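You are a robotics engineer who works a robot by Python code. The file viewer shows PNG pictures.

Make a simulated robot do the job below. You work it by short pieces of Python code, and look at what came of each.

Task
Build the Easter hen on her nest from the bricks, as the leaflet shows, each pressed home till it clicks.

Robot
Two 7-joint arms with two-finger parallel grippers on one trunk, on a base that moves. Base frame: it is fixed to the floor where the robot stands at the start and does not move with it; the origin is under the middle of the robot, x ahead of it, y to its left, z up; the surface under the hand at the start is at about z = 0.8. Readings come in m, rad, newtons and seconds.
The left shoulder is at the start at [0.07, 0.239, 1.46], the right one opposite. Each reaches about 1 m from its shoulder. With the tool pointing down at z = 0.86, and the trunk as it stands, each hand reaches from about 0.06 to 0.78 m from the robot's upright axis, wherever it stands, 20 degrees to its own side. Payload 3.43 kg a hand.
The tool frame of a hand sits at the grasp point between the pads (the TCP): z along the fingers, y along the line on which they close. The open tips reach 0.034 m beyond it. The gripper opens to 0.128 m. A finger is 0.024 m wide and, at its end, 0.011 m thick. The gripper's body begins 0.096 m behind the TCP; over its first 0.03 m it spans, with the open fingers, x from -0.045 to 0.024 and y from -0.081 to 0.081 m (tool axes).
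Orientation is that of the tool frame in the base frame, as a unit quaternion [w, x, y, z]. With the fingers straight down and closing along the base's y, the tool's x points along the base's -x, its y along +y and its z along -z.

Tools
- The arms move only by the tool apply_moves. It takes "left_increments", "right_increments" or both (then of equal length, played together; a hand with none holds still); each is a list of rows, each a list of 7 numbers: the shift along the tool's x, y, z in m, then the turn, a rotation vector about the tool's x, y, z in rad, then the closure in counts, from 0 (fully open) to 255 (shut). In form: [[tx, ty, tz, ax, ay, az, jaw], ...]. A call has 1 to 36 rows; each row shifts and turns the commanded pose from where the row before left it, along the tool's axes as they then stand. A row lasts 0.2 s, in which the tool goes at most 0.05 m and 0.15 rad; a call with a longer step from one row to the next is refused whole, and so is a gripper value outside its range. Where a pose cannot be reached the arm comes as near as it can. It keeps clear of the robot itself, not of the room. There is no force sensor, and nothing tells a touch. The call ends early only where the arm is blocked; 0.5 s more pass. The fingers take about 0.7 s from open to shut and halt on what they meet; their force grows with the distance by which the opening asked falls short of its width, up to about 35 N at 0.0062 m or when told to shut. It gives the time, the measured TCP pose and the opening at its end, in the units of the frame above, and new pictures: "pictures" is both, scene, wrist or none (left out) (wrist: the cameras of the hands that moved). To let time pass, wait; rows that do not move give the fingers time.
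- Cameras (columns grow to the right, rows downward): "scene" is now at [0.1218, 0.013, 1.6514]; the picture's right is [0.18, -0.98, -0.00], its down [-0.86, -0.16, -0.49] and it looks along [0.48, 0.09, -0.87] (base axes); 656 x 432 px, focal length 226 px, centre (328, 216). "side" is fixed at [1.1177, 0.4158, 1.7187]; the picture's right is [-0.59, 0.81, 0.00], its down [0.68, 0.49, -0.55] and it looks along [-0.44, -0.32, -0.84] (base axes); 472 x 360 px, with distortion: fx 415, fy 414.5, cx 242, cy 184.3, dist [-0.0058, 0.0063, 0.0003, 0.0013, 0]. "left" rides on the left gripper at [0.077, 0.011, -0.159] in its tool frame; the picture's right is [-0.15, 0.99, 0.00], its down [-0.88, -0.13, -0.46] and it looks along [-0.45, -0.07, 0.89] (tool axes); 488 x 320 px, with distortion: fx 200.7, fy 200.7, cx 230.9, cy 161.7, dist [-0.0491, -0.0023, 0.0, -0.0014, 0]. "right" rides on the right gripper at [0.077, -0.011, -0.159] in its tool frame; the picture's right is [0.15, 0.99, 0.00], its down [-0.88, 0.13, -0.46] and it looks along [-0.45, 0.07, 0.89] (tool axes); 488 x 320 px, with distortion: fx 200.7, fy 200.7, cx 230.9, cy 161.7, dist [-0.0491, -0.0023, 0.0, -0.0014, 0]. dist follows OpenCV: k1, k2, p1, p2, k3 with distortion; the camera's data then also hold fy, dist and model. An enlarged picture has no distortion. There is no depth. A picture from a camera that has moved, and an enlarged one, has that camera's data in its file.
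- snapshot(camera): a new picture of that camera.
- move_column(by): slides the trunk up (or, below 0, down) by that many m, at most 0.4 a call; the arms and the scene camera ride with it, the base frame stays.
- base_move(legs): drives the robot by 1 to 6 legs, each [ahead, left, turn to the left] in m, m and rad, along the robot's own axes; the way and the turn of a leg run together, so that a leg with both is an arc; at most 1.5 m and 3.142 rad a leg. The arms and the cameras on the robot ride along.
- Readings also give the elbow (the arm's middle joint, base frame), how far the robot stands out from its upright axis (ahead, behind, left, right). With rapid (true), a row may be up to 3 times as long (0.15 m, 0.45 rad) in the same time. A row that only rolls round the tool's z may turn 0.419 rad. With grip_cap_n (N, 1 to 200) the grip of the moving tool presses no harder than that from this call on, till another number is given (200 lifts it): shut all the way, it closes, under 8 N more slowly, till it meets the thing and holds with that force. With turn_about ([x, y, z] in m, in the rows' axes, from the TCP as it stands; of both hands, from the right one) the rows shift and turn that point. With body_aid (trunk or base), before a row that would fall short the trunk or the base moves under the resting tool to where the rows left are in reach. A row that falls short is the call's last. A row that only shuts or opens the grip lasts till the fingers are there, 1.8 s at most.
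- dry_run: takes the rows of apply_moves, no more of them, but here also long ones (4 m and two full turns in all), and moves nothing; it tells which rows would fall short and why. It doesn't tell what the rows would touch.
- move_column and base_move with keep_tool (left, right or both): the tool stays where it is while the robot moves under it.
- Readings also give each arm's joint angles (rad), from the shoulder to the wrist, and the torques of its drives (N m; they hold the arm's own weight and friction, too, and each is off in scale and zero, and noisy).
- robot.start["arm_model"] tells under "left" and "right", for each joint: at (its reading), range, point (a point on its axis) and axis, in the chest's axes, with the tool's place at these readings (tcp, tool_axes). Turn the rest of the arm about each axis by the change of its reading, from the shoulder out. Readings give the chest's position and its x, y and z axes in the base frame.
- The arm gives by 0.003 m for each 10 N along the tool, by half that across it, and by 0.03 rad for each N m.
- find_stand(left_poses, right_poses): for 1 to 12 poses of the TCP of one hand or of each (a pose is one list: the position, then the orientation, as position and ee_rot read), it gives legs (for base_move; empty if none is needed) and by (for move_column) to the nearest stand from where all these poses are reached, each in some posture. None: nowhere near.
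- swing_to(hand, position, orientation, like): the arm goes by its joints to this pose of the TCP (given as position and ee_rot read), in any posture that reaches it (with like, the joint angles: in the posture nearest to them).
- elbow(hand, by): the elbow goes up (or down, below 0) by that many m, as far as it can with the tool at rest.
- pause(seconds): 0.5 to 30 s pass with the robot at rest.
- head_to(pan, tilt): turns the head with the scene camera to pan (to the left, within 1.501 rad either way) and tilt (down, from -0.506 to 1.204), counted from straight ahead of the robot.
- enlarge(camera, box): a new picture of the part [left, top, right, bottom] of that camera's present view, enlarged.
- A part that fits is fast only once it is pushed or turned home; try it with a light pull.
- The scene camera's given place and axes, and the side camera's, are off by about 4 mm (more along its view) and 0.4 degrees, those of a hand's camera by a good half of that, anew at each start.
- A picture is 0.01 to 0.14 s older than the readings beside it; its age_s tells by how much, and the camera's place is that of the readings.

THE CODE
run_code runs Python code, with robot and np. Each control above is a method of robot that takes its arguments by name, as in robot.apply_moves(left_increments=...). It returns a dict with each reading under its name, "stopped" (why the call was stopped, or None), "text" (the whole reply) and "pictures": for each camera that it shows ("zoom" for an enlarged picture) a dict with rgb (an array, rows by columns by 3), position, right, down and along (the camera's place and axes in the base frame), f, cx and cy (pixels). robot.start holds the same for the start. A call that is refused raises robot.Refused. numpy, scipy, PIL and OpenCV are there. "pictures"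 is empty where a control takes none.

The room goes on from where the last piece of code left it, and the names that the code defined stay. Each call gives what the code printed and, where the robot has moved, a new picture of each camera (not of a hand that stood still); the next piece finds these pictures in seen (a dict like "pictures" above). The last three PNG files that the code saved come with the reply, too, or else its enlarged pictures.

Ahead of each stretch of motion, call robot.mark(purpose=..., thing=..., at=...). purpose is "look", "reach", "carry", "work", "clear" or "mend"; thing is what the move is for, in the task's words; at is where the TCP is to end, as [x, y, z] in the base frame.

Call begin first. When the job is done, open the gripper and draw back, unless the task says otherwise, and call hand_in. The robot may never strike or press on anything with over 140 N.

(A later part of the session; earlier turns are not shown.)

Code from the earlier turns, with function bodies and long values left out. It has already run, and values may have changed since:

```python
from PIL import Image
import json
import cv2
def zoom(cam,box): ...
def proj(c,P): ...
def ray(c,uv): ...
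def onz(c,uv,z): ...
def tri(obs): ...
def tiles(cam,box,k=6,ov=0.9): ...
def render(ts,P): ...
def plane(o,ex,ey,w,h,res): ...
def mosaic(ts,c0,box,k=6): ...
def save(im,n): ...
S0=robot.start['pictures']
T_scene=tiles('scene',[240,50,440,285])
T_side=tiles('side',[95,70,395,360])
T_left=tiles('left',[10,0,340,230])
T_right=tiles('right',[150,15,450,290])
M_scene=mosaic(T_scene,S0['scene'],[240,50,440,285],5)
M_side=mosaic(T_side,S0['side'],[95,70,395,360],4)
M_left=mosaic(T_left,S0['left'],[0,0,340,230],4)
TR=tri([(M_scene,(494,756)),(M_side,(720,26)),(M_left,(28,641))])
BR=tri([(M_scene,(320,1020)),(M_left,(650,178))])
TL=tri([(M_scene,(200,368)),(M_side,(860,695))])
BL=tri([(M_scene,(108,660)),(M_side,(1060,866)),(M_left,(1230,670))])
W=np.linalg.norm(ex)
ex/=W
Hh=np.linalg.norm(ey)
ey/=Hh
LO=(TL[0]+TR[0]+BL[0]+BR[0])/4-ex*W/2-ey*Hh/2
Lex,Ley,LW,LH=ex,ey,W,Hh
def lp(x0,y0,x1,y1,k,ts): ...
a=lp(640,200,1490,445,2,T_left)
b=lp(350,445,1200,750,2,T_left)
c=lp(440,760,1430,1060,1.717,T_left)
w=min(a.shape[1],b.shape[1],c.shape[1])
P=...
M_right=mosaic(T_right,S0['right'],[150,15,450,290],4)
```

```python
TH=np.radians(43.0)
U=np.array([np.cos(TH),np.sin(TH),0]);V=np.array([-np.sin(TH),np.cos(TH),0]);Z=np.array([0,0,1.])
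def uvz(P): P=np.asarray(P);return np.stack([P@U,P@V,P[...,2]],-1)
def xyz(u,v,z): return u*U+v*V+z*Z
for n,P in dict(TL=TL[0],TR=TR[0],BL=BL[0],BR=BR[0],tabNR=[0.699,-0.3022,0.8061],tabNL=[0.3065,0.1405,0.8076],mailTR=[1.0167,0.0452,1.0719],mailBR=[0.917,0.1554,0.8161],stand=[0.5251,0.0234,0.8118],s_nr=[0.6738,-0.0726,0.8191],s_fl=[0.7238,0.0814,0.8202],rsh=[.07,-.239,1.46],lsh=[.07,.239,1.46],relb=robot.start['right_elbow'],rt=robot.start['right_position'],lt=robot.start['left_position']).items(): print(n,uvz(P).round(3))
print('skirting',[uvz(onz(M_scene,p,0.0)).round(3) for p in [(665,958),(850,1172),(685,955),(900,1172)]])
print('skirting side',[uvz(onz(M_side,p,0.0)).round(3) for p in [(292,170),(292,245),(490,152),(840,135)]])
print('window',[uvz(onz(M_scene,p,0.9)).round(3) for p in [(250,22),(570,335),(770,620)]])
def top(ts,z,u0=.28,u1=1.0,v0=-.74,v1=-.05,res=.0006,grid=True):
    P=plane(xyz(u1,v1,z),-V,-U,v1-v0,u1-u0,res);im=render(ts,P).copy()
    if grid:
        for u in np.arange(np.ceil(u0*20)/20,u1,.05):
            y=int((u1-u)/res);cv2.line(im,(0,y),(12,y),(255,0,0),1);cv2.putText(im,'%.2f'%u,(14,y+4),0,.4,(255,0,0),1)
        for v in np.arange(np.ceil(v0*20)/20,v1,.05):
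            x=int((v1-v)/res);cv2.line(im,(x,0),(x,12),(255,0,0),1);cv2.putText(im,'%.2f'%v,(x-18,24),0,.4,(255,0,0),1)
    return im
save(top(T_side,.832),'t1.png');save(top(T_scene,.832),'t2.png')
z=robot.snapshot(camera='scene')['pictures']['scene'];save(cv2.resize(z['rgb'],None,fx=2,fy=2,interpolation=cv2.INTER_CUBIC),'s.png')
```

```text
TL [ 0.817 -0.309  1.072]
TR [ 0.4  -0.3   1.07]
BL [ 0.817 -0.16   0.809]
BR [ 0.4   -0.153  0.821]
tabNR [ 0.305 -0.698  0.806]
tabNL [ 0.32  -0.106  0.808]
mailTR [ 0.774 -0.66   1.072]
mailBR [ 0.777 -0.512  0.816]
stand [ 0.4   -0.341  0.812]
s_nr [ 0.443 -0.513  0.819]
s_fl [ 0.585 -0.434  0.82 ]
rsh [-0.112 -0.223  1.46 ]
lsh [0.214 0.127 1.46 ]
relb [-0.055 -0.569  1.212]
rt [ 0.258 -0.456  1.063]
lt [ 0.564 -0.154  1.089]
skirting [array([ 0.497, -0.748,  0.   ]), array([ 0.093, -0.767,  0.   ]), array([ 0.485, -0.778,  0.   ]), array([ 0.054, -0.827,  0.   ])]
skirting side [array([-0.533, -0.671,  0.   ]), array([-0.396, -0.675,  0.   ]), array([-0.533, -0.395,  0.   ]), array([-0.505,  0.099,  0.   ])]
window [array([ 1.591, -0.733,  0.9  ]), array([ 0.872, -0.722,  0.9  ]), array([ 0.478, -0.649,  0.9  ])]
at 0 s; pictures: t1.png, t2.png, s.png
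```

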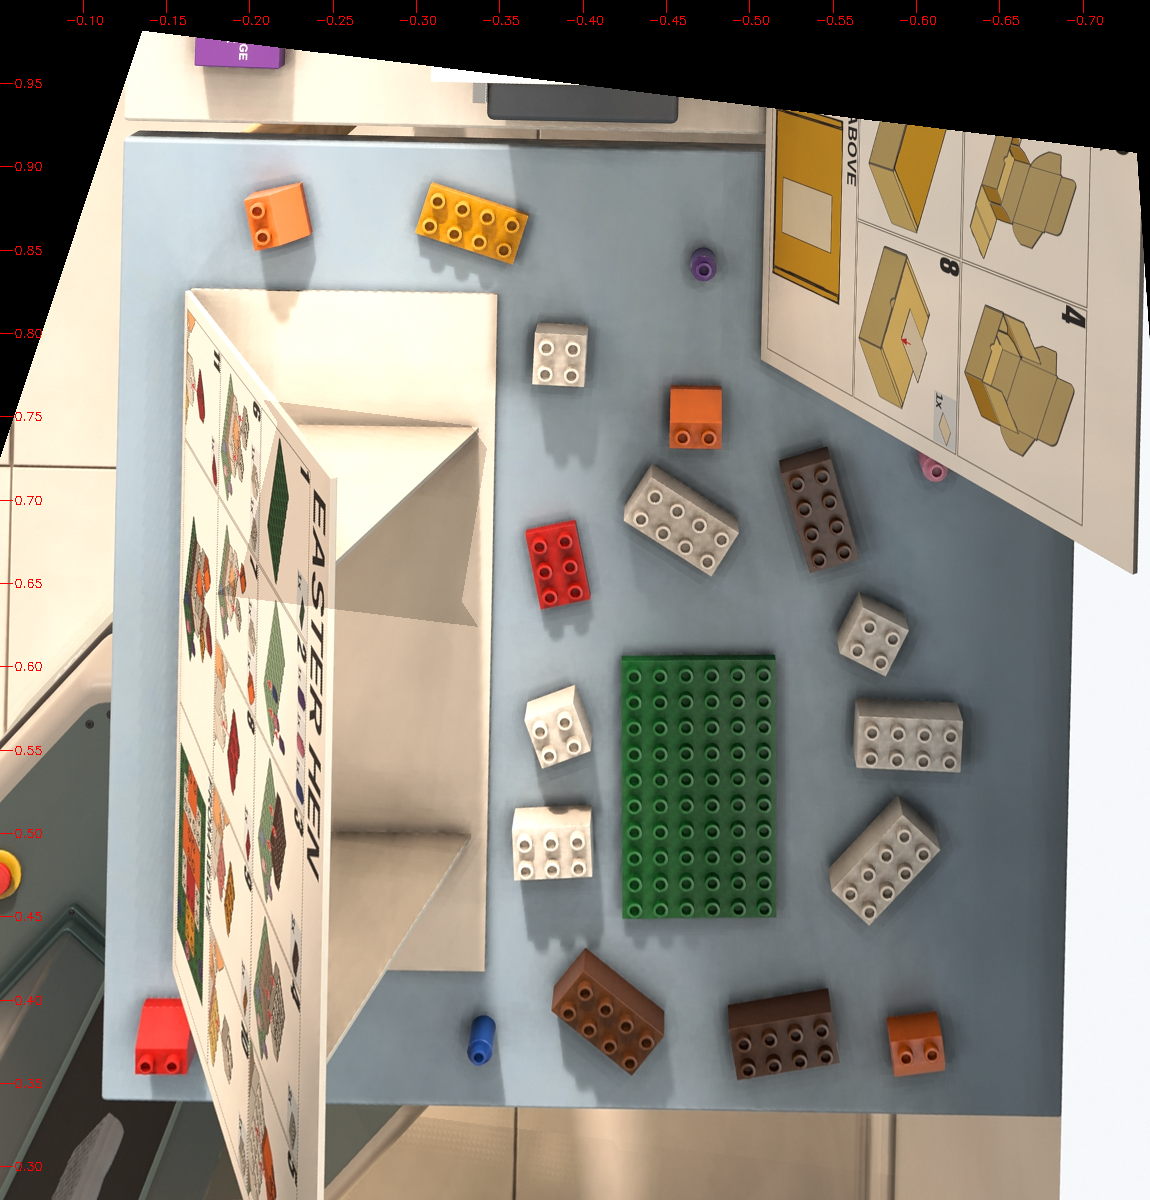

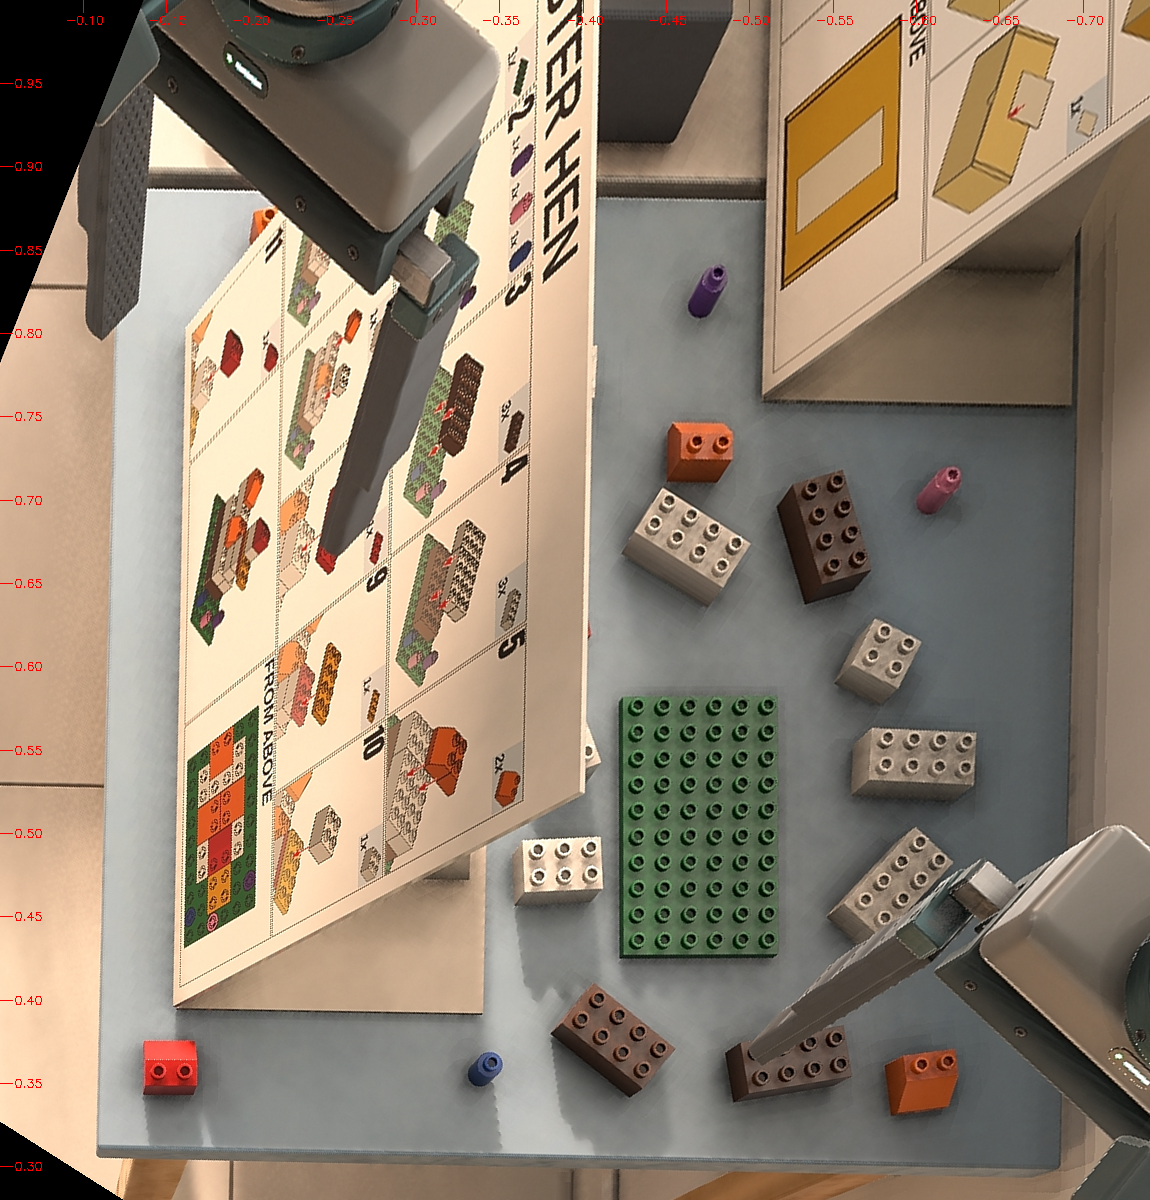

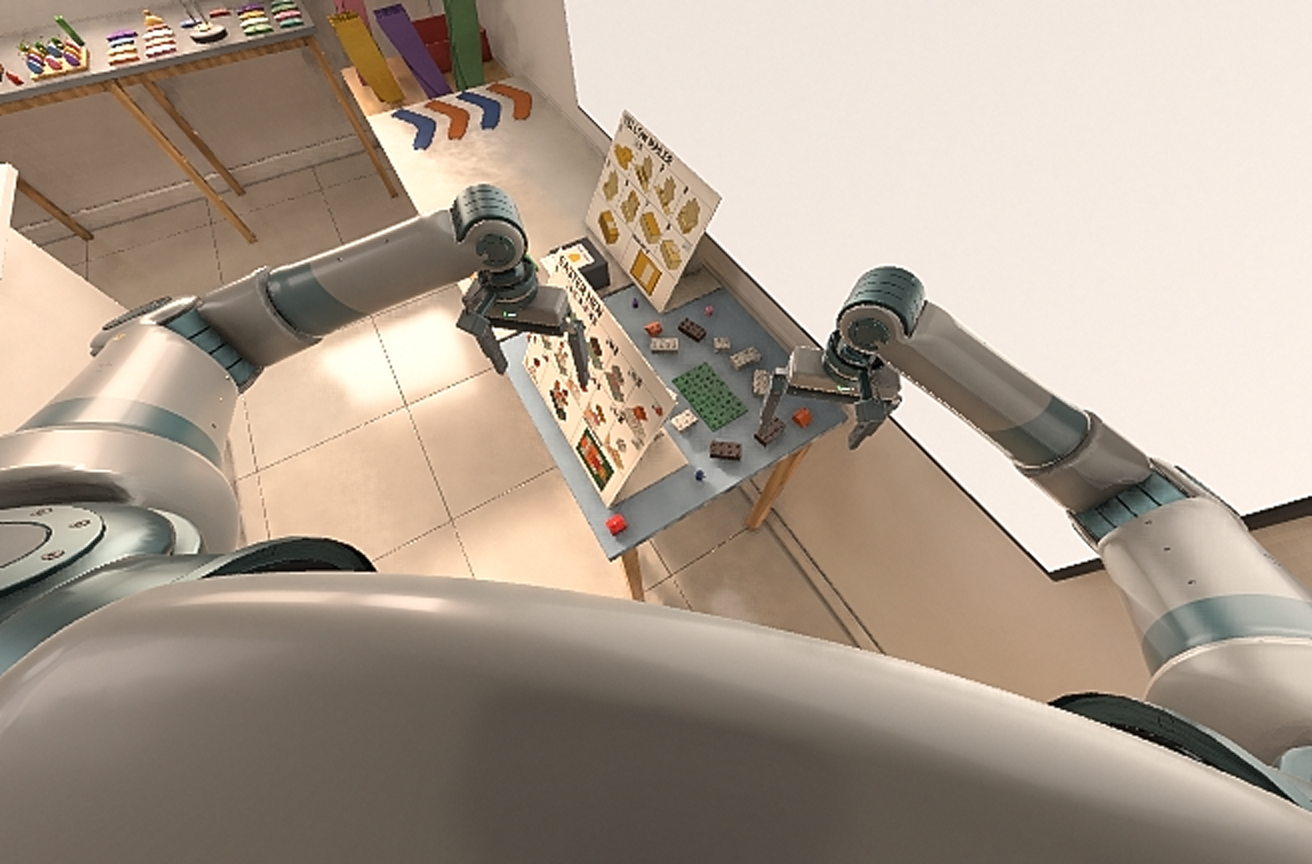

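```python
print('legNL',uvz(onz(M_right,(536,165),0)).round(3),uvz(onz(M_right,(545,187),0)).round(3),uvz(onz(M_right,(548,147),0)).round(3))
print('legNR',uvz(onz(M_right,(250,357),0)).round(3),uvz(onz(M_scene,(682,1075),0)).round(3))
for z in (0.03,.1,.2):
  print('base',z,[onz(M_right,p,z).round(3) for p in [(370,20),(420,52),(600,72),(690,5)]],[onz(M_left,p,z).round(3) for p in [(735,125),(690,105),(830,0)]])
a=tiles('side',[280,0,472,240],3);A=mosaic(a,S0['side'],[280,0,472,240],4);save(A['rgb'],'a.png')
a=tiles('right',[150,0,400,100],4);B=mosaic(a,S0['right'],[150,0,400,100],4);save(B['rgb'],'b.png')
def quat_from_R(R):
    from scipy.spatial.transform import Rotation as Ro
    q=Ro.from_matrix(R).as_quat();return [q[3],q[0],q[1],q[2]]
from scipy.spatial.transform import Rotation as Ro
def Rdown(a):
    # tool x points along world azimuth a (rad), z down
    x=np.array([np.cos(a),np.sin(a),0]);z=np.array([0,0,-1.]);return np.stack([x,np.cross(z,x),z],1)
def pose(p,R): return [float(v) for v in p]+[float(v) for v in quat_from_R(R)]
R0=Rdown(TH+np.pi)
pts=[(.835,-.475),(.715,-.615),(.365,-.34),(.36,-.6),(.865,-.335),(.865,-.217),(.355,-.153),(.514,-.473)]
for h in ('left','right'):
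    r=robot.find_stand(**{h+'_poses':[pose(xyz(u,v,.85),R0) for u,v in pts]});print(h,r if r is None else r['text'])
```

```text
legNL [ 0.343 -0.166  0.   ] [ 0.374 -0.168  0.   ] [ 0.334 -0.143  0.   ]
legNR [ 0.328 -0.635  0.   ] [ 0.334 -0.652  0.   ]
base 0.03 [array([ 0.243, -0.137,  0.03 ]), array([ 0.266, -0.07 ,  0.03 ]), array([0.254, 0.158, 0.03 ]), array([0.171, 0.245, 0.03 ])] [array([0.274, 0.064, 0.03 ]), array([0.245, 0.013, 0.03 ]), array([0.167, 0.209, 0.03 ])]
base 0.1 [array([ 0.254, -0.139,  0.1  ]), array([ 0.276, -0.076,  0.1  ]), array([0.264, 0.139, 0.1  ]), array([0.186, 0.221, 0.1  ])] [array([0.284, 0.076, 0.1  ]), array([0.256, 0.028, 0.1  ]), array([0.183, 0.213, 0.1  ])]
base 0.2 [array([ 0.269, -0.142,  0.2  ]), array([ 0.289, -0.084,  0.2  ]), array([0.278, 0.111, 0.2  ]), array([0.207, 0.186, 0.2  ])] [array([0.297, 0.095, 0.2  ]), array([0.272, 0.051, 0.2  ]), array([0.205, 0.22 , 0.2  ])]
left legs: [[0.3, -0.225, 0.0], [0.0, 0.0, -0.524]]
by: 0.0
right legs: [[0.375, 0.525, 0.0]]
by: -0.1
at 0 s; pictures: scene, side, a.png, b.png
```

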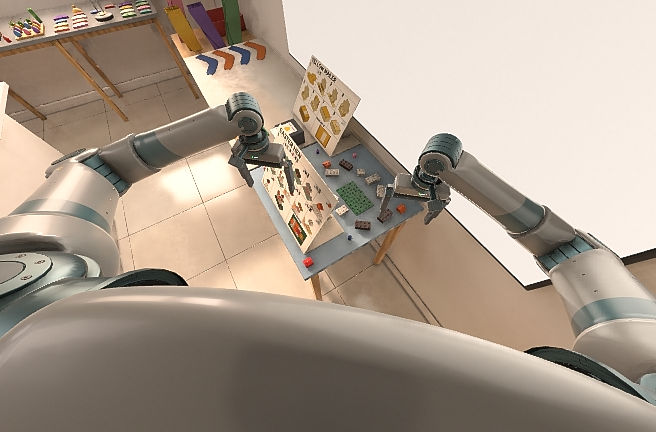

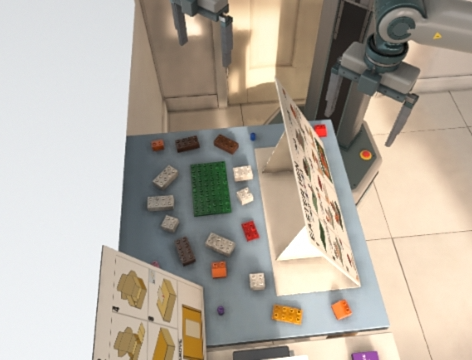

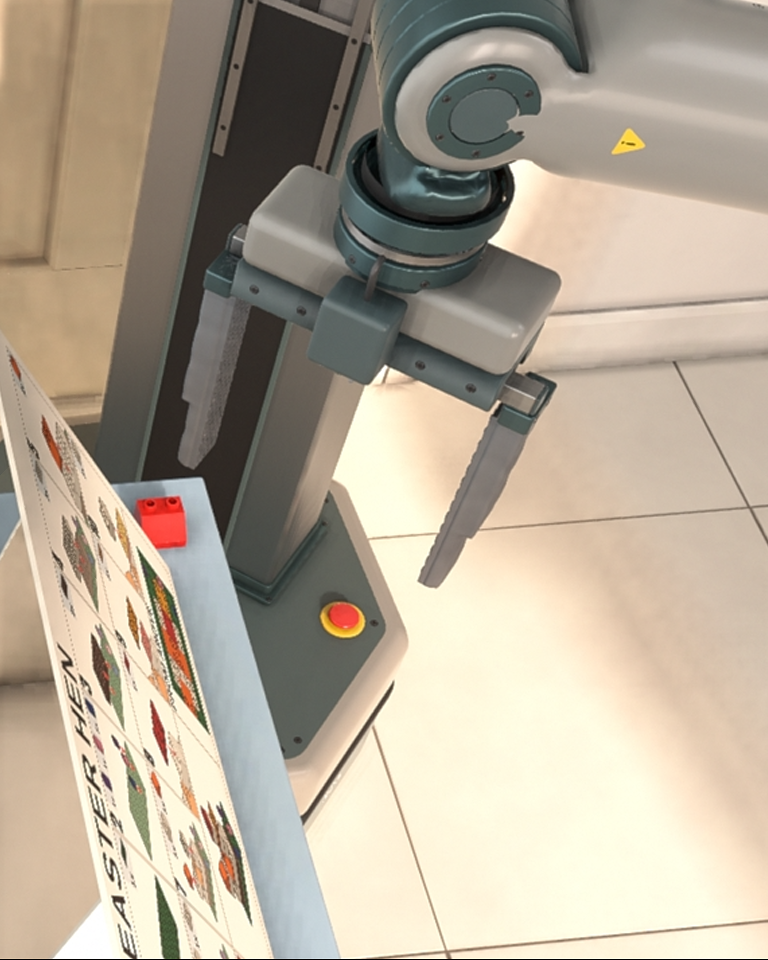

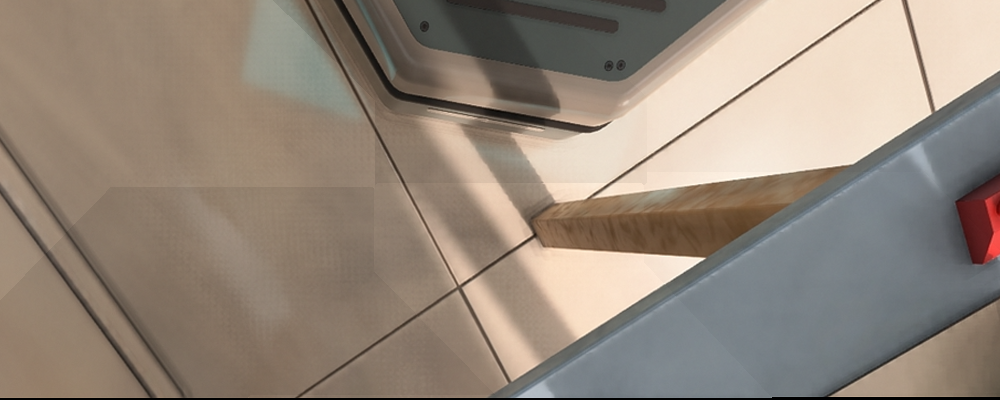

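```python
from scipy.optimize import least_squares
AM=robot.start['arm_model']
def rv(a,t): return Ro.from_rotvec(np.asarray(a)*t).as_matrix()
def rodr(a,t):
    K=np.array([[0,-a[2],a[1]],[a[2],0,-a[0]],[-a[1],a[0],0]]);return np.eye(3)+np.sin(t)*K+(1-np.cos(t))*K@K
AMn={h:dict(at=np.array(AM[h]['at']),pt=np.array(AM[h]['point']),ax=np.array(AM[h]['axis'])/np.linalg.norm(AM[h]['axis'],axis=1,keepdims=True),tcp=np.array(AM[h]['tcp']),R=np.array(AM[h]['tool_axes']).T,rg=np.array(AM[h]['range'])) for h in AM}
def fk(h,q,cp=np.zeros(3),cR=np.eye(3)):
    m=AMn[h];R=cR.copy();t=np.array(cp,float);pts=[];axs=[]
    for i in range(7):
        pts.append(R@m['pt'][i]+t);axs.append(R@m['ax'][i])
        Ri=rodr(m['ax'][i],q[i]-m['at'][i]);t=t+R@(m['pt'][i]-Ri@m['pt'][i]);R=R@Ri
    return R@m['tcp']+t,R@m['R'],np.array(pts),np.array(axs)
def ik(h,p,Rt,q0,cp,cR,elz=None,it=60,qrest=None):
    q=np.array(q0,float);rg=AMn[h]['rg']
    for _ in range(it):
        t,R,pts,axs=fk(h,q,cp,cR)
        e=np.r_[p-t,0.3*Ro.from_matrix(Rt@R.T).as_rotvec()]
        J=np.vstack([np.cross(axs,t-pts).T,0.3*axs.T])
        if elz is not None:
            je=np.zeros(7);je[:3]=np.cross(axs[:3],pts[3]-pts[:3])[:,2]
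            J2=np.vstack([J,0.1*je]);e2=np.r_[e,0.1*(elz-pts[3][2])]
        else: J2,e2=J,e
        dq=J2.T@np.linalg.solve(J2@J2.T+1e-5*np.eye(len(e2)),e2)
        if qrest is not None: dq+=(np.eye(7)-np.linalg.pinv(J)@J)@(qrest-q)*0.3
        n=np.abs(dq).max()
        if n>.25:dq*=.25/n
        q=np.clip(q+dq,rg[:,0]+.02,rg[:,1]-.02)
        if n<1e-4:break
    t,R,pts,axs=fk(h,q,cp,cR)
    return q,np.linalg.norm(np.r_[p-t,0.3*Ro.from_matrix(Rt@R.T).as_rotvec()])
def rectd(P,o,a,b,la,lb):
    d=P-o;s=np.clip(d@a,0,la);t=np.clip(d@b,0,lb);return np.linalg.norm(d-s[:,None]*a-t[:,None]*b,axis=1)
sl=(-0.5*V+0.866*Z)
OBS={'hen':(xyz(.397,-.153,.808),U,sl,.425,.305),'mail':(xyz(.765,-.507,.808),U,sl,.425,.305),'wall':(xyz(-2,-.74,0),U,Z,5,2.2)}
def spheres(h,q,cp,cR,w=.06):
    t,R,pts,axs=fk(h,q,cp,cR);S=[]
    for s in np.linspace(0,1,8):S.append((*(pts[1]+(pts[3]-pts[1])*s),.07))
    for s in np.linspace(0,1,4):S.append((*(pts[3]+(pts[4]-pts[3])*s),.06))
    for s in np.linspace(0,1,10):S.append((*(pts[4]+(pts[5]-pts[4])*s),.05-.008*s))
    for s in (-.015,.015):S.append((*(pts[5]+axs[5]*s),.042))
    return np.vstack([S,gsph(t,R,w)])
def gsph(t,R,w=.06):
    G=[(0,0,z,.043) for z in (-.2,-.18,-.16)]+[(x,y,z,.024) for x in(-.022,0.002) for y in np.linspace(-.06,.06,6) for z in (-.115,-.14)]+[(.07,0,-.16,.03),(.05,0,-.16,.03)]+[(0,s*(w/2+.006),z,.013) for s in(-1,1) for z in np.linspace(-.09,.022,7)]
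    G=np.array(G);return np.c_[t+G[:,:3]@R.T,G[:,3]]
def clear(S):
    return {k:float((rectd(S[:,:3],*o)-S[:,3]).min()) for k,o in OBS.items()}
def chest(u,v,hd,dz=0):
    Rz=rv(Z,TH+hd);return xyz(u,v,1.459+dz)+Rz@np.array([.0055,0,0]),Rz
PCS=dict(purple=(.835,-.475),pink=(.715,-.615),blue=(.365,-.34),brA=(.375,-.417),brC=(.687,-.545),wB=(.548,-.598),wC=(.68,-.463),oA=(.36,-.6),oB=(.745,-.47),oC=(.865,-.217),w23=(.483,-.385),w22A=(.555,-.387),w22C=(.782,-.388),redp=(.655,-.387),yel=(.865,-.335),reds=(.355,-.153),pl1=(.459,-.434),pl2=(.55,-.49))
def evalstand(u,v,hd,dz):
    cp,cR=chest(u,v,hd,dz);print('stand',u,v,hd,dz)
    for h in('right','left'):
        s=h+': '
        for n,(a,b) in PCS.items():
            q,e=ik(h,xyz(a,b,.848),Rdown(TH-np.pi/2+(np.pi if 0 else 0)) if 0 else Rdown(TH+np.radians(hd_tool)),AMn[h]['at'],cp,cR,qrest=AMn[h]['at'])
            S=spheres(h,q,cp,cR);c=clear(S[:24])
            s+=f"{n} "+('X' if e>.002 else '%.0f/%.2f'%(1000*min(c.values()),fk(h,q,cp,cR)[2][3][2]))+'; '
        print(s)
hd_tool=150
for st in [(.6,.11,-43,0),(.6,.11,-70,0),(.6,.11,-90,0),(.45,.2,-43,-.05),(.3,.22,-60,-.1),(.6,.11,-20,0)]:
    evalstand(st[0],st[1],np.radians(st[2]),st[3])
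```

```text
stand 0.6 0.11 -0.7504915783575618 0
right: purple 105/1.18; pink 23/1.22; blue 5/1.37; brA 59/1.38; brC 81/1.22; wB 86/1.27; wC 101/1.22; oA 87/1.35; oB 108/1.20; oC -31/1.12; w23 24/1.32; w22A 26/1.27; w22C 27/1.17; redp 26/1.22; yel 1/1.15; reds 92/1.28; pl1 72/1.34; pl2 128/1.29; 
left: purple X; pink X; blue X; brA X; brC X; wB X; wC X; oA X; oB X; oC 51/1.11; w23 X; w22A X; w22C -14/1.18; redp X; yel -3/1.15; reds X; pl1 X; pl2 X; 
stand 0.6 0.11 -1.2217304763960306 0
right: purple 54/1.19; pink 24/1.22; blue -5/1.26; brA 58/1.25; brC 65/1.19; wB 88/1.20; wC 45/1.17; oA 89/1.22; oB 45/1.17; oC -17/1.13; w23 24/1.20; w22A 26/1.18; w22C 19/1.16; redp 20/1.16; yel -9/1.16; reds 89/1.25; pl1 65/1.21; pl2 74/1.19; 
left: purple 52/1.18; pink X; blue X; brA X; brC X; wB X; wC -2/1.17; oA X; oB 5/1.17; oC 49/1.11; w23 X; w22A -22/1.14; w22C -14/1.13; redp -27/1.13; yel -3/1.13; reds X; pl1 X; pl2 X; 
stand 0.6 0.11 -1.5707963267948966 0
right: purple X; pink X; blue -7/1.20; brA 59/1.19; brC 72/1.25; wB 82/1.23; wC 21/1.18; oA 92/1.22; oB 29/1.20; oC 35/1.15; w23 6/1.17; w22A -1/1.16; w22C -0/1.18; redp -10/1.16; yel X; reds 91/1.20; pl1 41/1.18; pl2 31/1.18; 
left: purple 76/1.16; pink 12/1.24; blue -23/1.15; brA X; brC 28/1.18; wB X; wC -13/1.14; oA X; oB 24/1.15; oC 46/1.16; w23 -30/1.12; w22A -36/1.11; w22C -2/1.13; redp -36/1.11; yel -2/1.15; reds 89/1.08; pl1 -13/1.16; pl2 7/1.16; 
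stand 0.45 0.2 -0.7504915783575618 -0.05
right: purple 47/1.19; pink X; blue -1/1.29; brA 57/1.29; brC 60/1.18; wB 88/1.19; wC 50/1.16; oA 87/1.24; oB 41/1.17; oC -20/1.13; w23 24/1.22; w22A 26/1.18; w22C 18/1.15; redp 26/1.15; yel -9/1.15; reds 90/1.22; pl1 72/1.23; pl2 100/1.19; 
left: purple X; pink X; blue X; brA X; brC X; wB X; wC X; oA X; oB X; oC 48/1.13; w23 X; w22A X; w22C X; redp X; yel 2/1.21; reds X; pl1 X; pl2 X; 
stand 0.3 0.22 -1.0471975511965976 -0.1
right: purple X; pink X; blue -3/1.11; brA 57/1.12; brC X; wB X; wC X; oA 88/1.16; oB X; oC X; w23 23/1.11; w22A 9/1.12; w22C X; redp -15/1.15; yel X; reds 89/1.06; pl1 64/1.12; pl2 41/1.15; 
left: purple X; pink X; blue -31/1.10; brA X; brC X; wB X; wC X; oA X; oB X; oC 46/1.13; w23 -23/1.13; w22A -23/1.13; w22C -13/1.18; redp -22/1.15; yel 0/1.17; reds 90/1.00; pl1 X; pl2 X; 
stand 0.6 0.11 -0.3490658503988659 0
right: purple 111/1.26; pink 20/1.33; blue -4/1.36; brA 67/1.40; brC 77/1.35; wB 85/1.40; wC 103/1.34; oA 85/1.41; oB 109/1.31; oC -20/1.15; w23 34/1.38; w22A 32/1.37; w22C 29/1.26; redp 29/1.33; yel -1/1.20; reds 38/1.25; pl1 83/1.40; pl2 126/1.40; 
left: purple X; pink X; blue X; brA X; brC X; wB X; wC X; oA X; oB X; oC 49/1.13; w23 X; w22A X; w22C X; redp X; yel X; reds X; pl1 X; pl2 X;
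at 0 s; pictures: none, as the robot has not moved
```

```python
for z in (.12,.18,.24):
    print(z,[onz(A,p,z)[:2].round(3).tolist() for p in [(408,650),(338,482),(305,800),(272,600),(328,530),(343,618),(298,740)]])
    print('  r',[onz(B,p,z)[:2].round(3).tolist() for p in [(398,85),(620,118),(760,8),(345,0),(615,65),(424,26)]])
print(tri([(A,(298,740)),(B,(621,65))]), tri([(M_left,(703,38)),(B,(621,65))]))
# floor view
P=plane(xyz(1.6,1.1,0),-V,-U,2.0,2.2,.002)
save(render([S0['scene']],P),'a.png');save(render([S0['side']],P),'b.png')
```

```text
0.12 [[-0.216, 0.272], [-0.406, 0.083], [0.043, 0.269], [-0.188, 0.105], [-0.327, 0.109], [-0.213, 0.187], [-0.024, 0.225]]
  r [[0.257, -0.107], [0.25, 0.152], [0.13, 0.272], [0.19, -0.179], [0.202, 0.13], [0.199, -0.089]]
0.18 [[-0.166, 0.277], [-0.349, 0.096], [0.083, 0.275], [-0.139, 0.117], [-0.273, 0.121], [-0.163, 0.196], [0.018, 0.233]]
  r [[0.266, -0.111], [0.259, 0.134], [0.146, 0.248], [0.202, -0.178], [0.214, 0.114], [0.212, -0.093]]
0.24 [[-0.116, 0.283], [-0.292, 0.108], [0.123, 0.28], [-0.09, 0.128], [-0.219, 0.132], [-0.114, 0.205], [0.061, 0.24]]
  r [[0.275, -0.114], [0.269, 0.117], [0.161, 0.224], [0.215, -0.178], [0.226, 0.098], [0.224, -0.098]]
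(array([0.17036678, 0.17477742, 0.28109337]), [array([-97.5,  19.3]), array([106.8, -66.2])]) (array([0.23206561, 0.09464701, 0.27251006]), [array([-0.1, -0.1]), array([-0. ,  0.1])])
at 0 s; pictures: a.png, b.png
```

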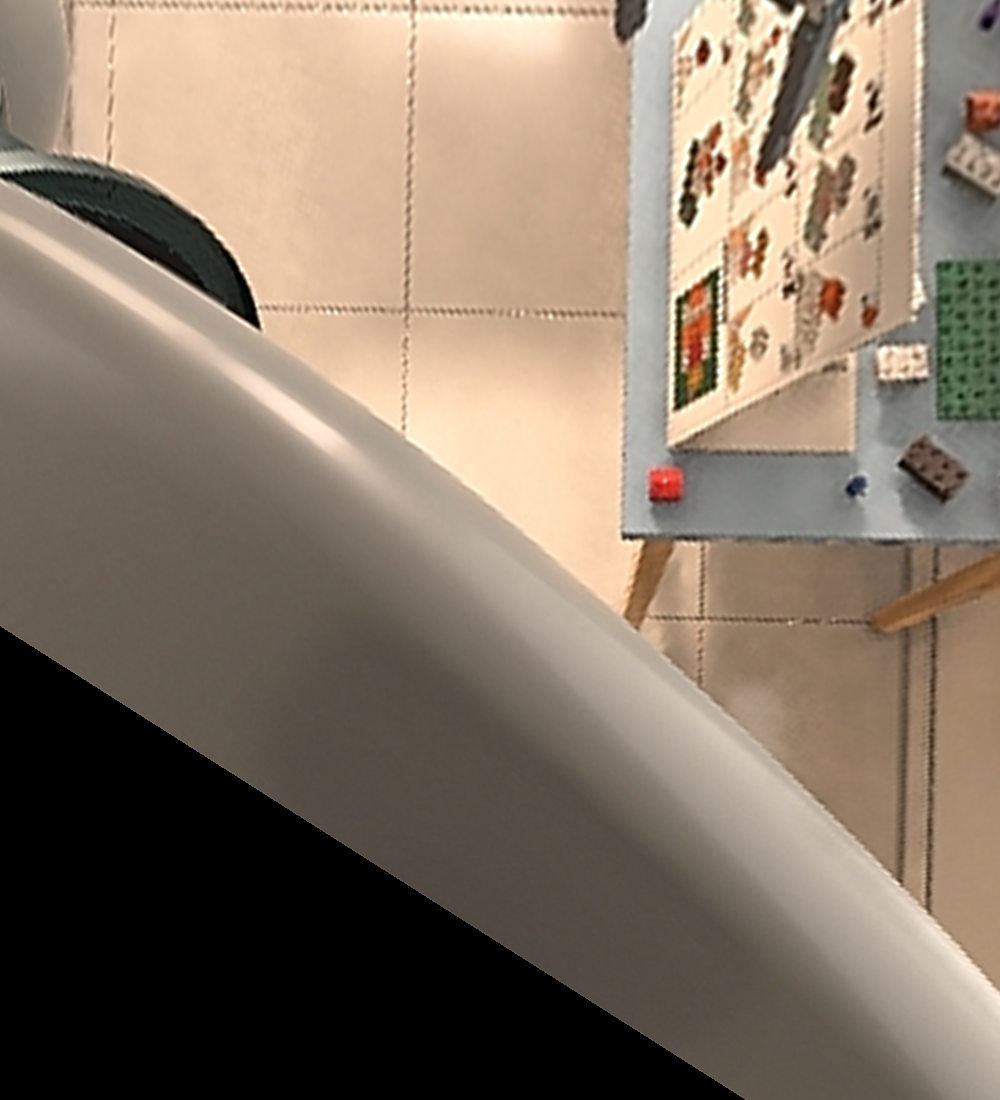

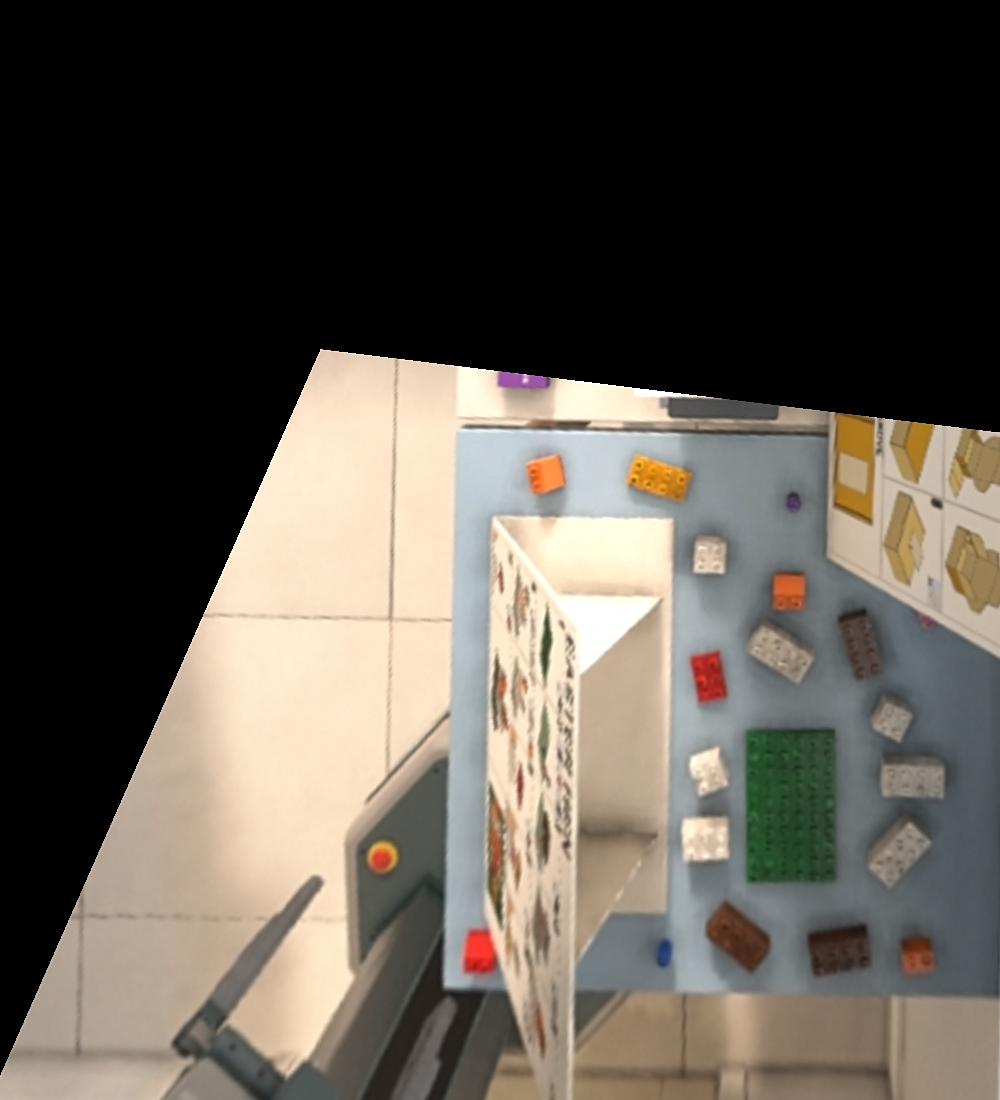

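```python
robot.mark(purpose='reach',thing='blue egg brick',at=[0.4995,-0.158,1.0627])
r=robot.base_move(legs=[[-0.015,0.27,0],[0.245,0.243,0],[0.125,0,0]],keep_tool='right')
print(r['text']);last=r
```

```text
t: 15.7
left_position: [0.8693, 0.7865, 1.0889]
left_ee_rot: [-0.001, 0.0, 1.0, 0.0]
left_width: 0.1278
left_joint angles: [0.902, 0.857, -1.058, 2.035, 1.183, -1.733, 1.035]
left_joint torques: [22.81, 7.91, 6.69, 2.4, -0.19, 0.03, -0.1]
left_elbow: [0.6702, 1.0578, 1.2867]
right_position: [0.4962, -0.1594, 1.0628]
right_ee_rot: [-0.001, -0.001, 1.0, 0.0]
right_width: 0.128
right_joint angles: [0.283, 2.037, -1.503, 2.03, 1.62, -0.342, -0.019]
right_joint torques: [-0.77, 22.26, 3.34, -1.21, -0.04, -0.18, -0.1]
right_elbow: [0.3769, -0.1248, 1.617]
trunk travel left (down, up): [-0.939, 0.001]
robot x, y, heading: [0.3535, 0.5157, -0.0]
stands out: [0.57, 0.299, 0.625, 0.754]
chest position: [0.3568, 0.5125, 1.4581]
chest axes: [[1.0, -0.0004, -0.0027], [0.0004, 1.0, 0.001], [0.0027, -0.001, 1.0]]
head pan, tilt: [0.185, 1.054]
at 16 s; pictures: scene, left, side
```

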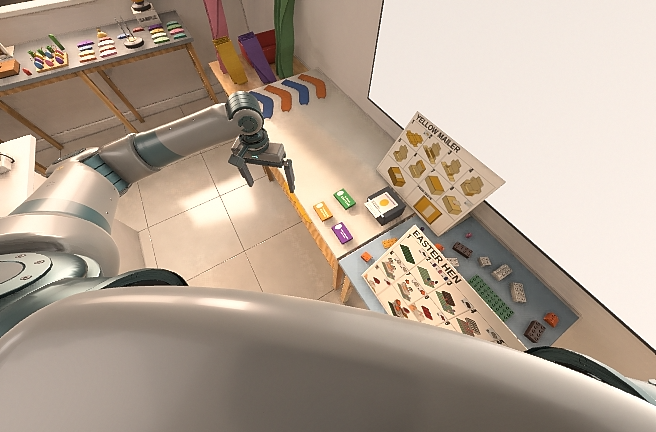

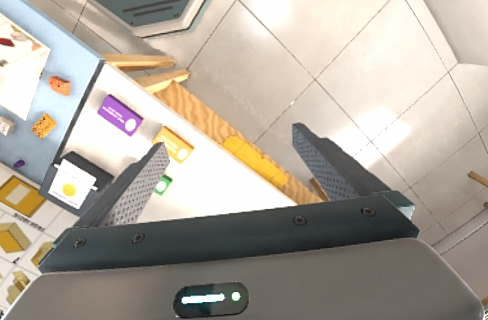

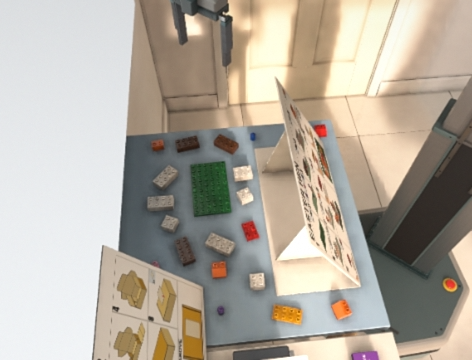

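```python
sc=robot.snapshot(camera='scene')['pictures']['scene']
T2=tiles('scene',[350,215,600,365])
P=plane(LO-Lex*.005-Ley*.005,Lex,Ley,LW+.01,LH*.75,0.00025)
save(render(T2,P),'a.png')
rs=robot.snapshot(camera='right');rc=rs['pictures']['right'];print(rs['text'])
Tr=tiles('right',[180,90,330,230])
save(top(Tr,.82,.33,.62,-.64,-.32,.0003),'b.png')
save(top(T2,.832),'c.png')
```

```text
taken
at 16 s; pictures: a.png, b.png, c.png
```

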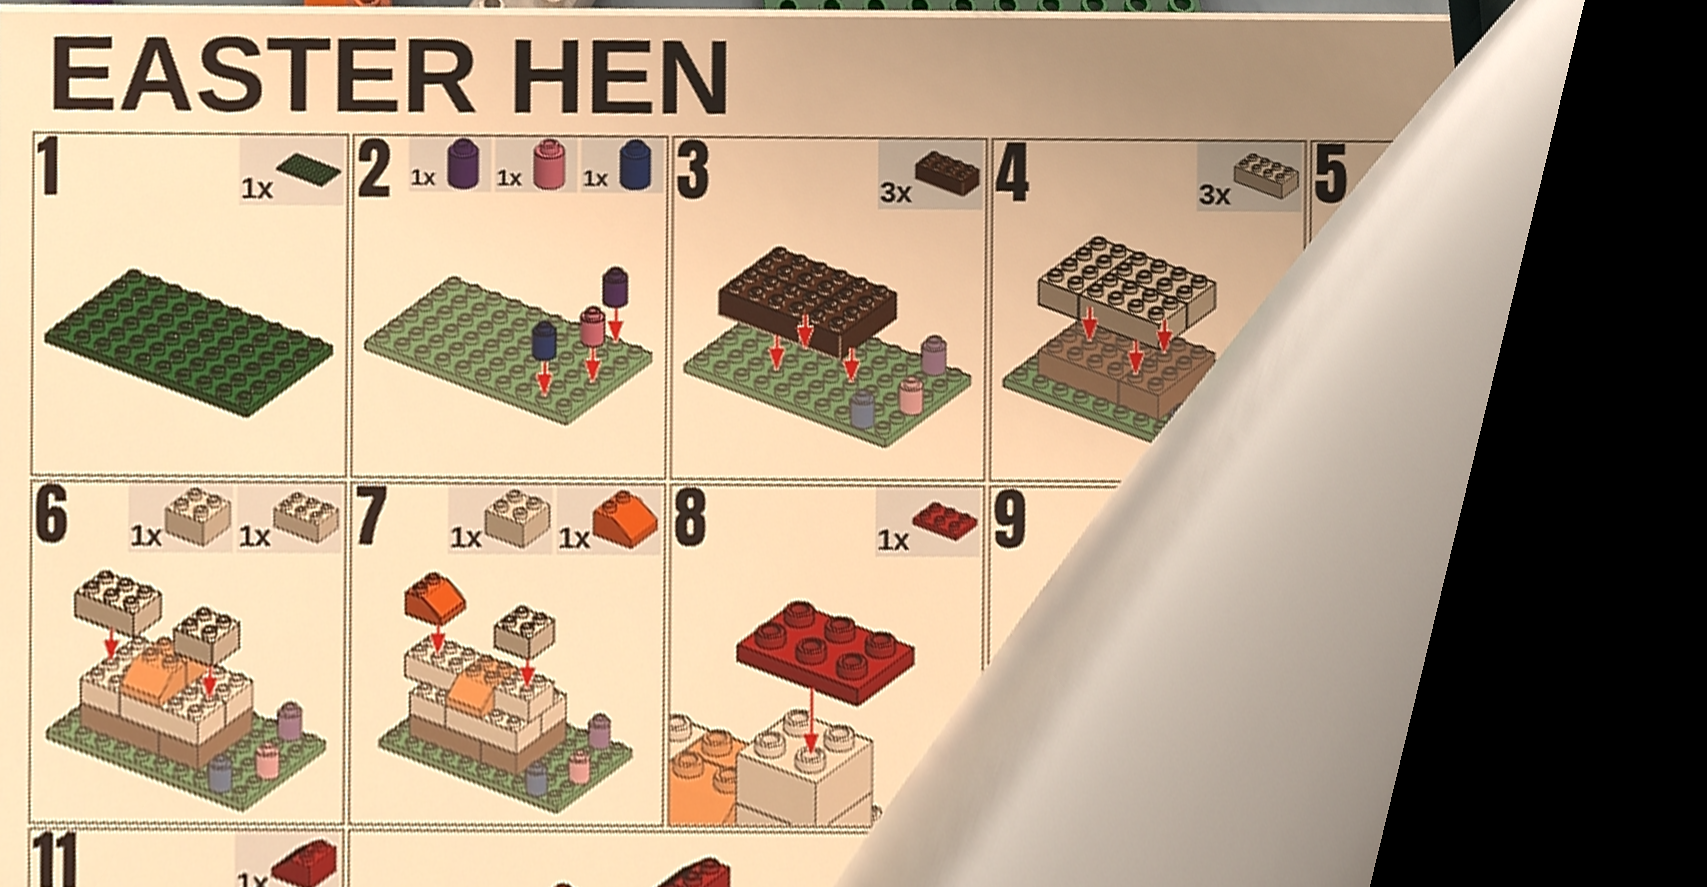

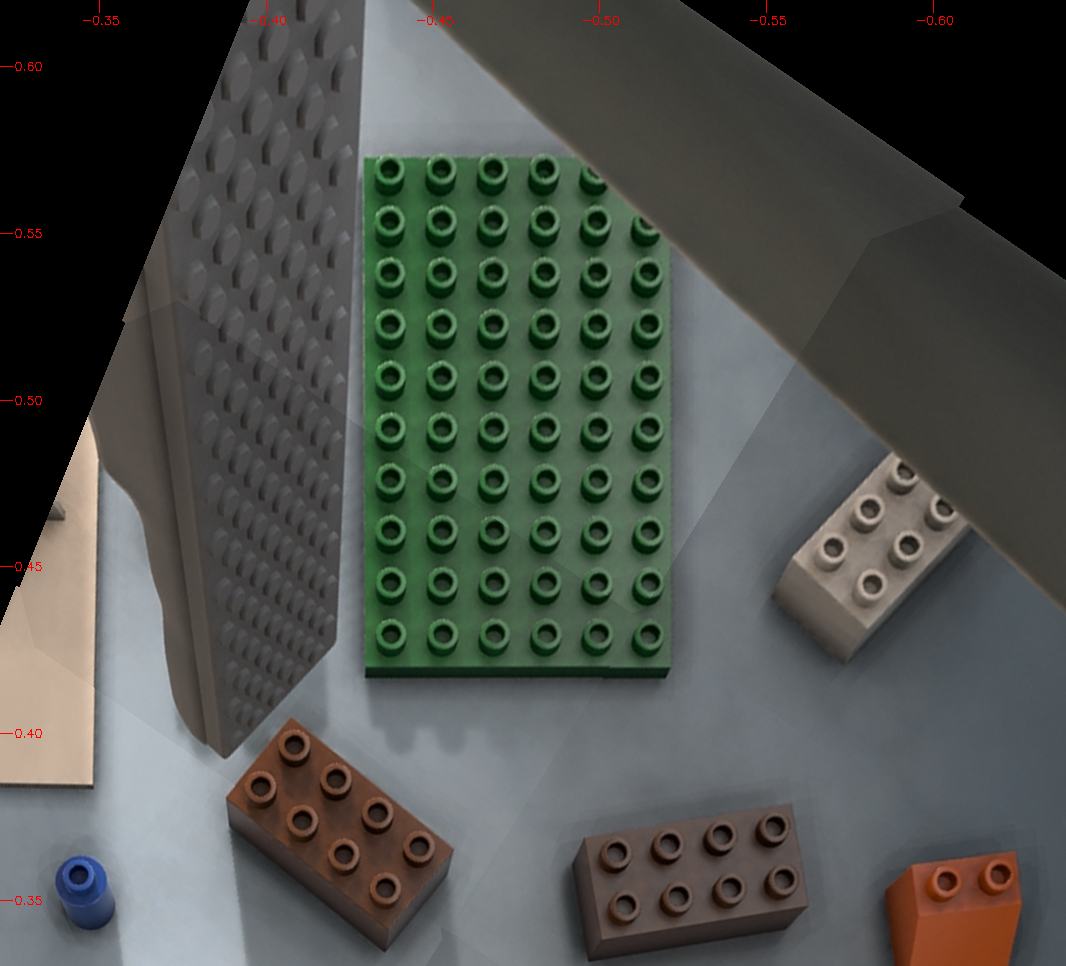

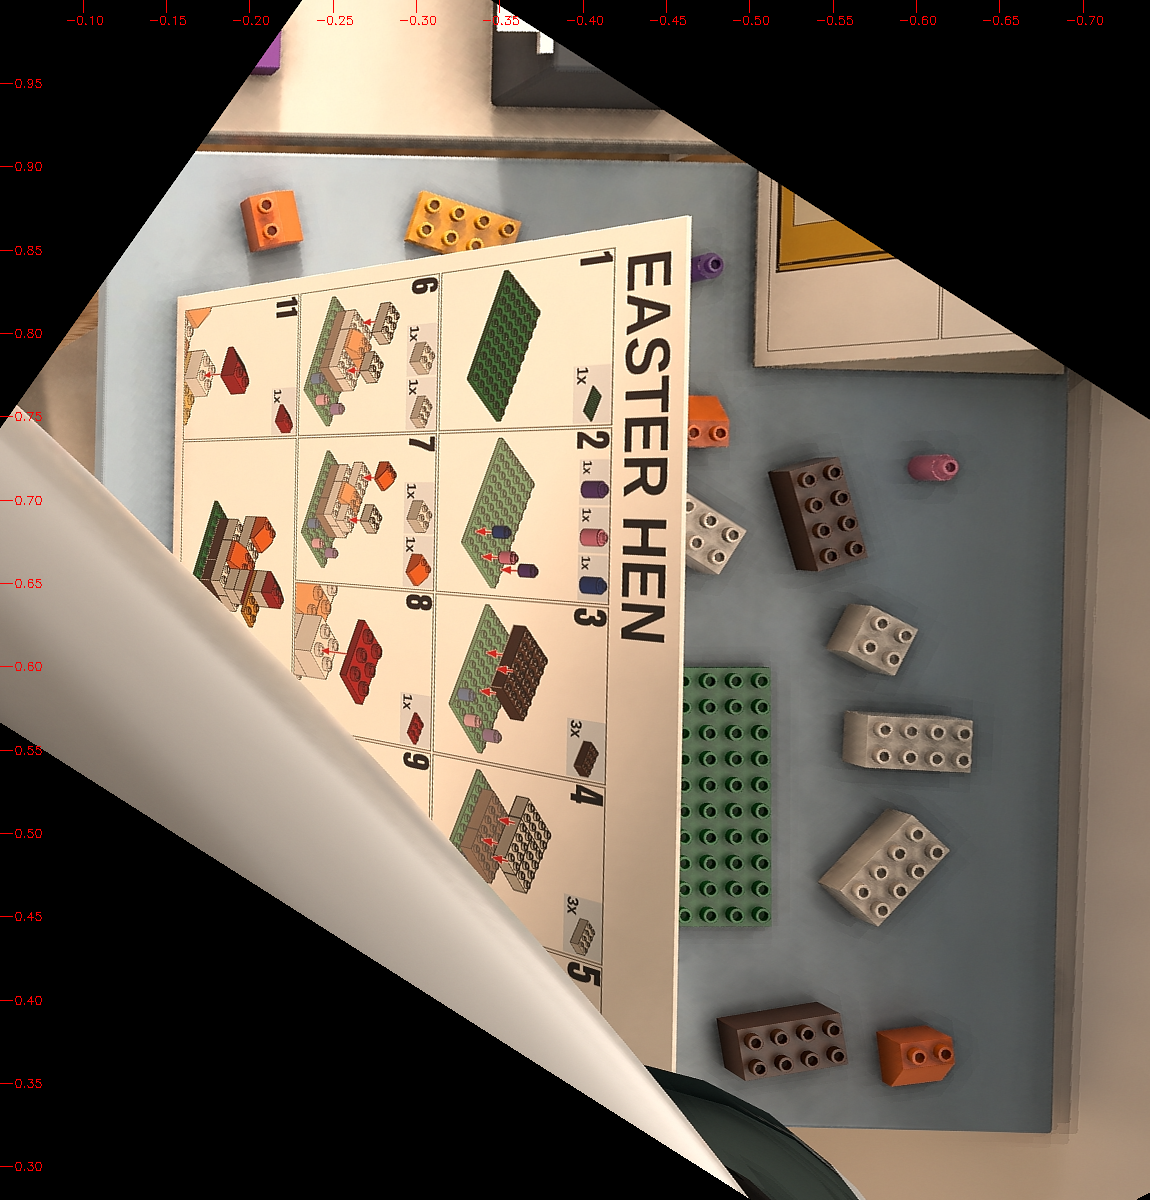

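```python
from scipy.ndimage import gaussian_filter, map_coordinates
RES=.0001
def ringmap(im,rin=.0027,rout=.0047,res=RES,sig=1.5):
    g=np.sqrt(im.astype(np.float32)+4)
    g=cv2.GaussianBlur(g,(0,0),sig)
    gx=cv2.Sobel(g,cv2.CV_32F,1,0,ksize=3).sum(2);gy=cv2.Sobel(g,cv2.CV_32F,0,1,ksize=3).sum(2)
    m=np.hypot(gx,gy)+1e-6;w=np.sqrt(m)
    c2=(gx*gx-gy*gy)/m**2*w;s2=2*gx*gy/m**2*w
    n=int(rout/res)+6;yy,xx=np.mgrid[-n:n+1,-n:n+1];rr=np.hypot(xx,yy);th=np.arctan2(yy,xx)
    k=np.exp(-(rr-rin/res)**2/2/1.0)/rin*.003+np.exp(-(rr-rout/res)**2/2/1.0)/rout*.003
    k/=k.sum()
    return cv2.filter2D(c2,-1,(k*np.cos(2*th)).astype(np.float32))+cv2.filter2D(s2,-1,(k*np.sin(2*th)).astype(np.float32))
def patch(ts,P,half,res=RES,ex=-V,ey=-U):
    n=int(round(half/res));a=np.arange(-n,n+1)*res
    return render(ts,P+a[None,:,None]*ex+a[:,None,None]*ey),n
def peak(s,n,rad):
    w=s[n-rad:n+rad+1,n-rad:n+rad+1];y,x=np.unravel_index(w.argmax(),w.shape);y+=n-rad;x+=n-rad
    dx=.5*(s[y,x-1]-s[y,x+1])/(s[y,x-1]-2*s[y,x]+s[y,x+1]-1e-9);dy=.5*(s[y-1,x]-s[y+1,x])/(s[y-1,x]-2*s[y,x]+s[y+1,x]-1e-9)
    return x+np.clip(dx,-1,1)-n,y+np.clip(dy,-1,1)-n,s[y,x]
im,n=patch(Tr,xyz(.452,-.476,.808),.03)
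for ri in (.0024,.0026,.0028,.003,.0032):
    print(ri,[round(float(ringmap(im,ri,ro)[150:-150,150:-150].max()),2) for ro in (.0042,.0044,.0046,.0048,.005)])
s=ringmap(im)
save(np.hstack([im,np.repeat(np.clip(s/s.max()*255,0,255).astype(np.uint8)[...,None],3,2)]),'a.png')
```

```text
0.0024 [1.99, 2.01, 2.07, 2.1, 2.05]
0.0026 [2.23, 2.47, 2.56, 2.49, 2.24]
0.0028 [2.6, 2.83, 2.92, 2.86, 2.61]
0.003 [2.6, 2.82, 2.92, 2.86, 2.62]
0.0032 [2.39, 2.59, 2.69, 2.62, 2.39]
at 16 s; pictures: a.png
```

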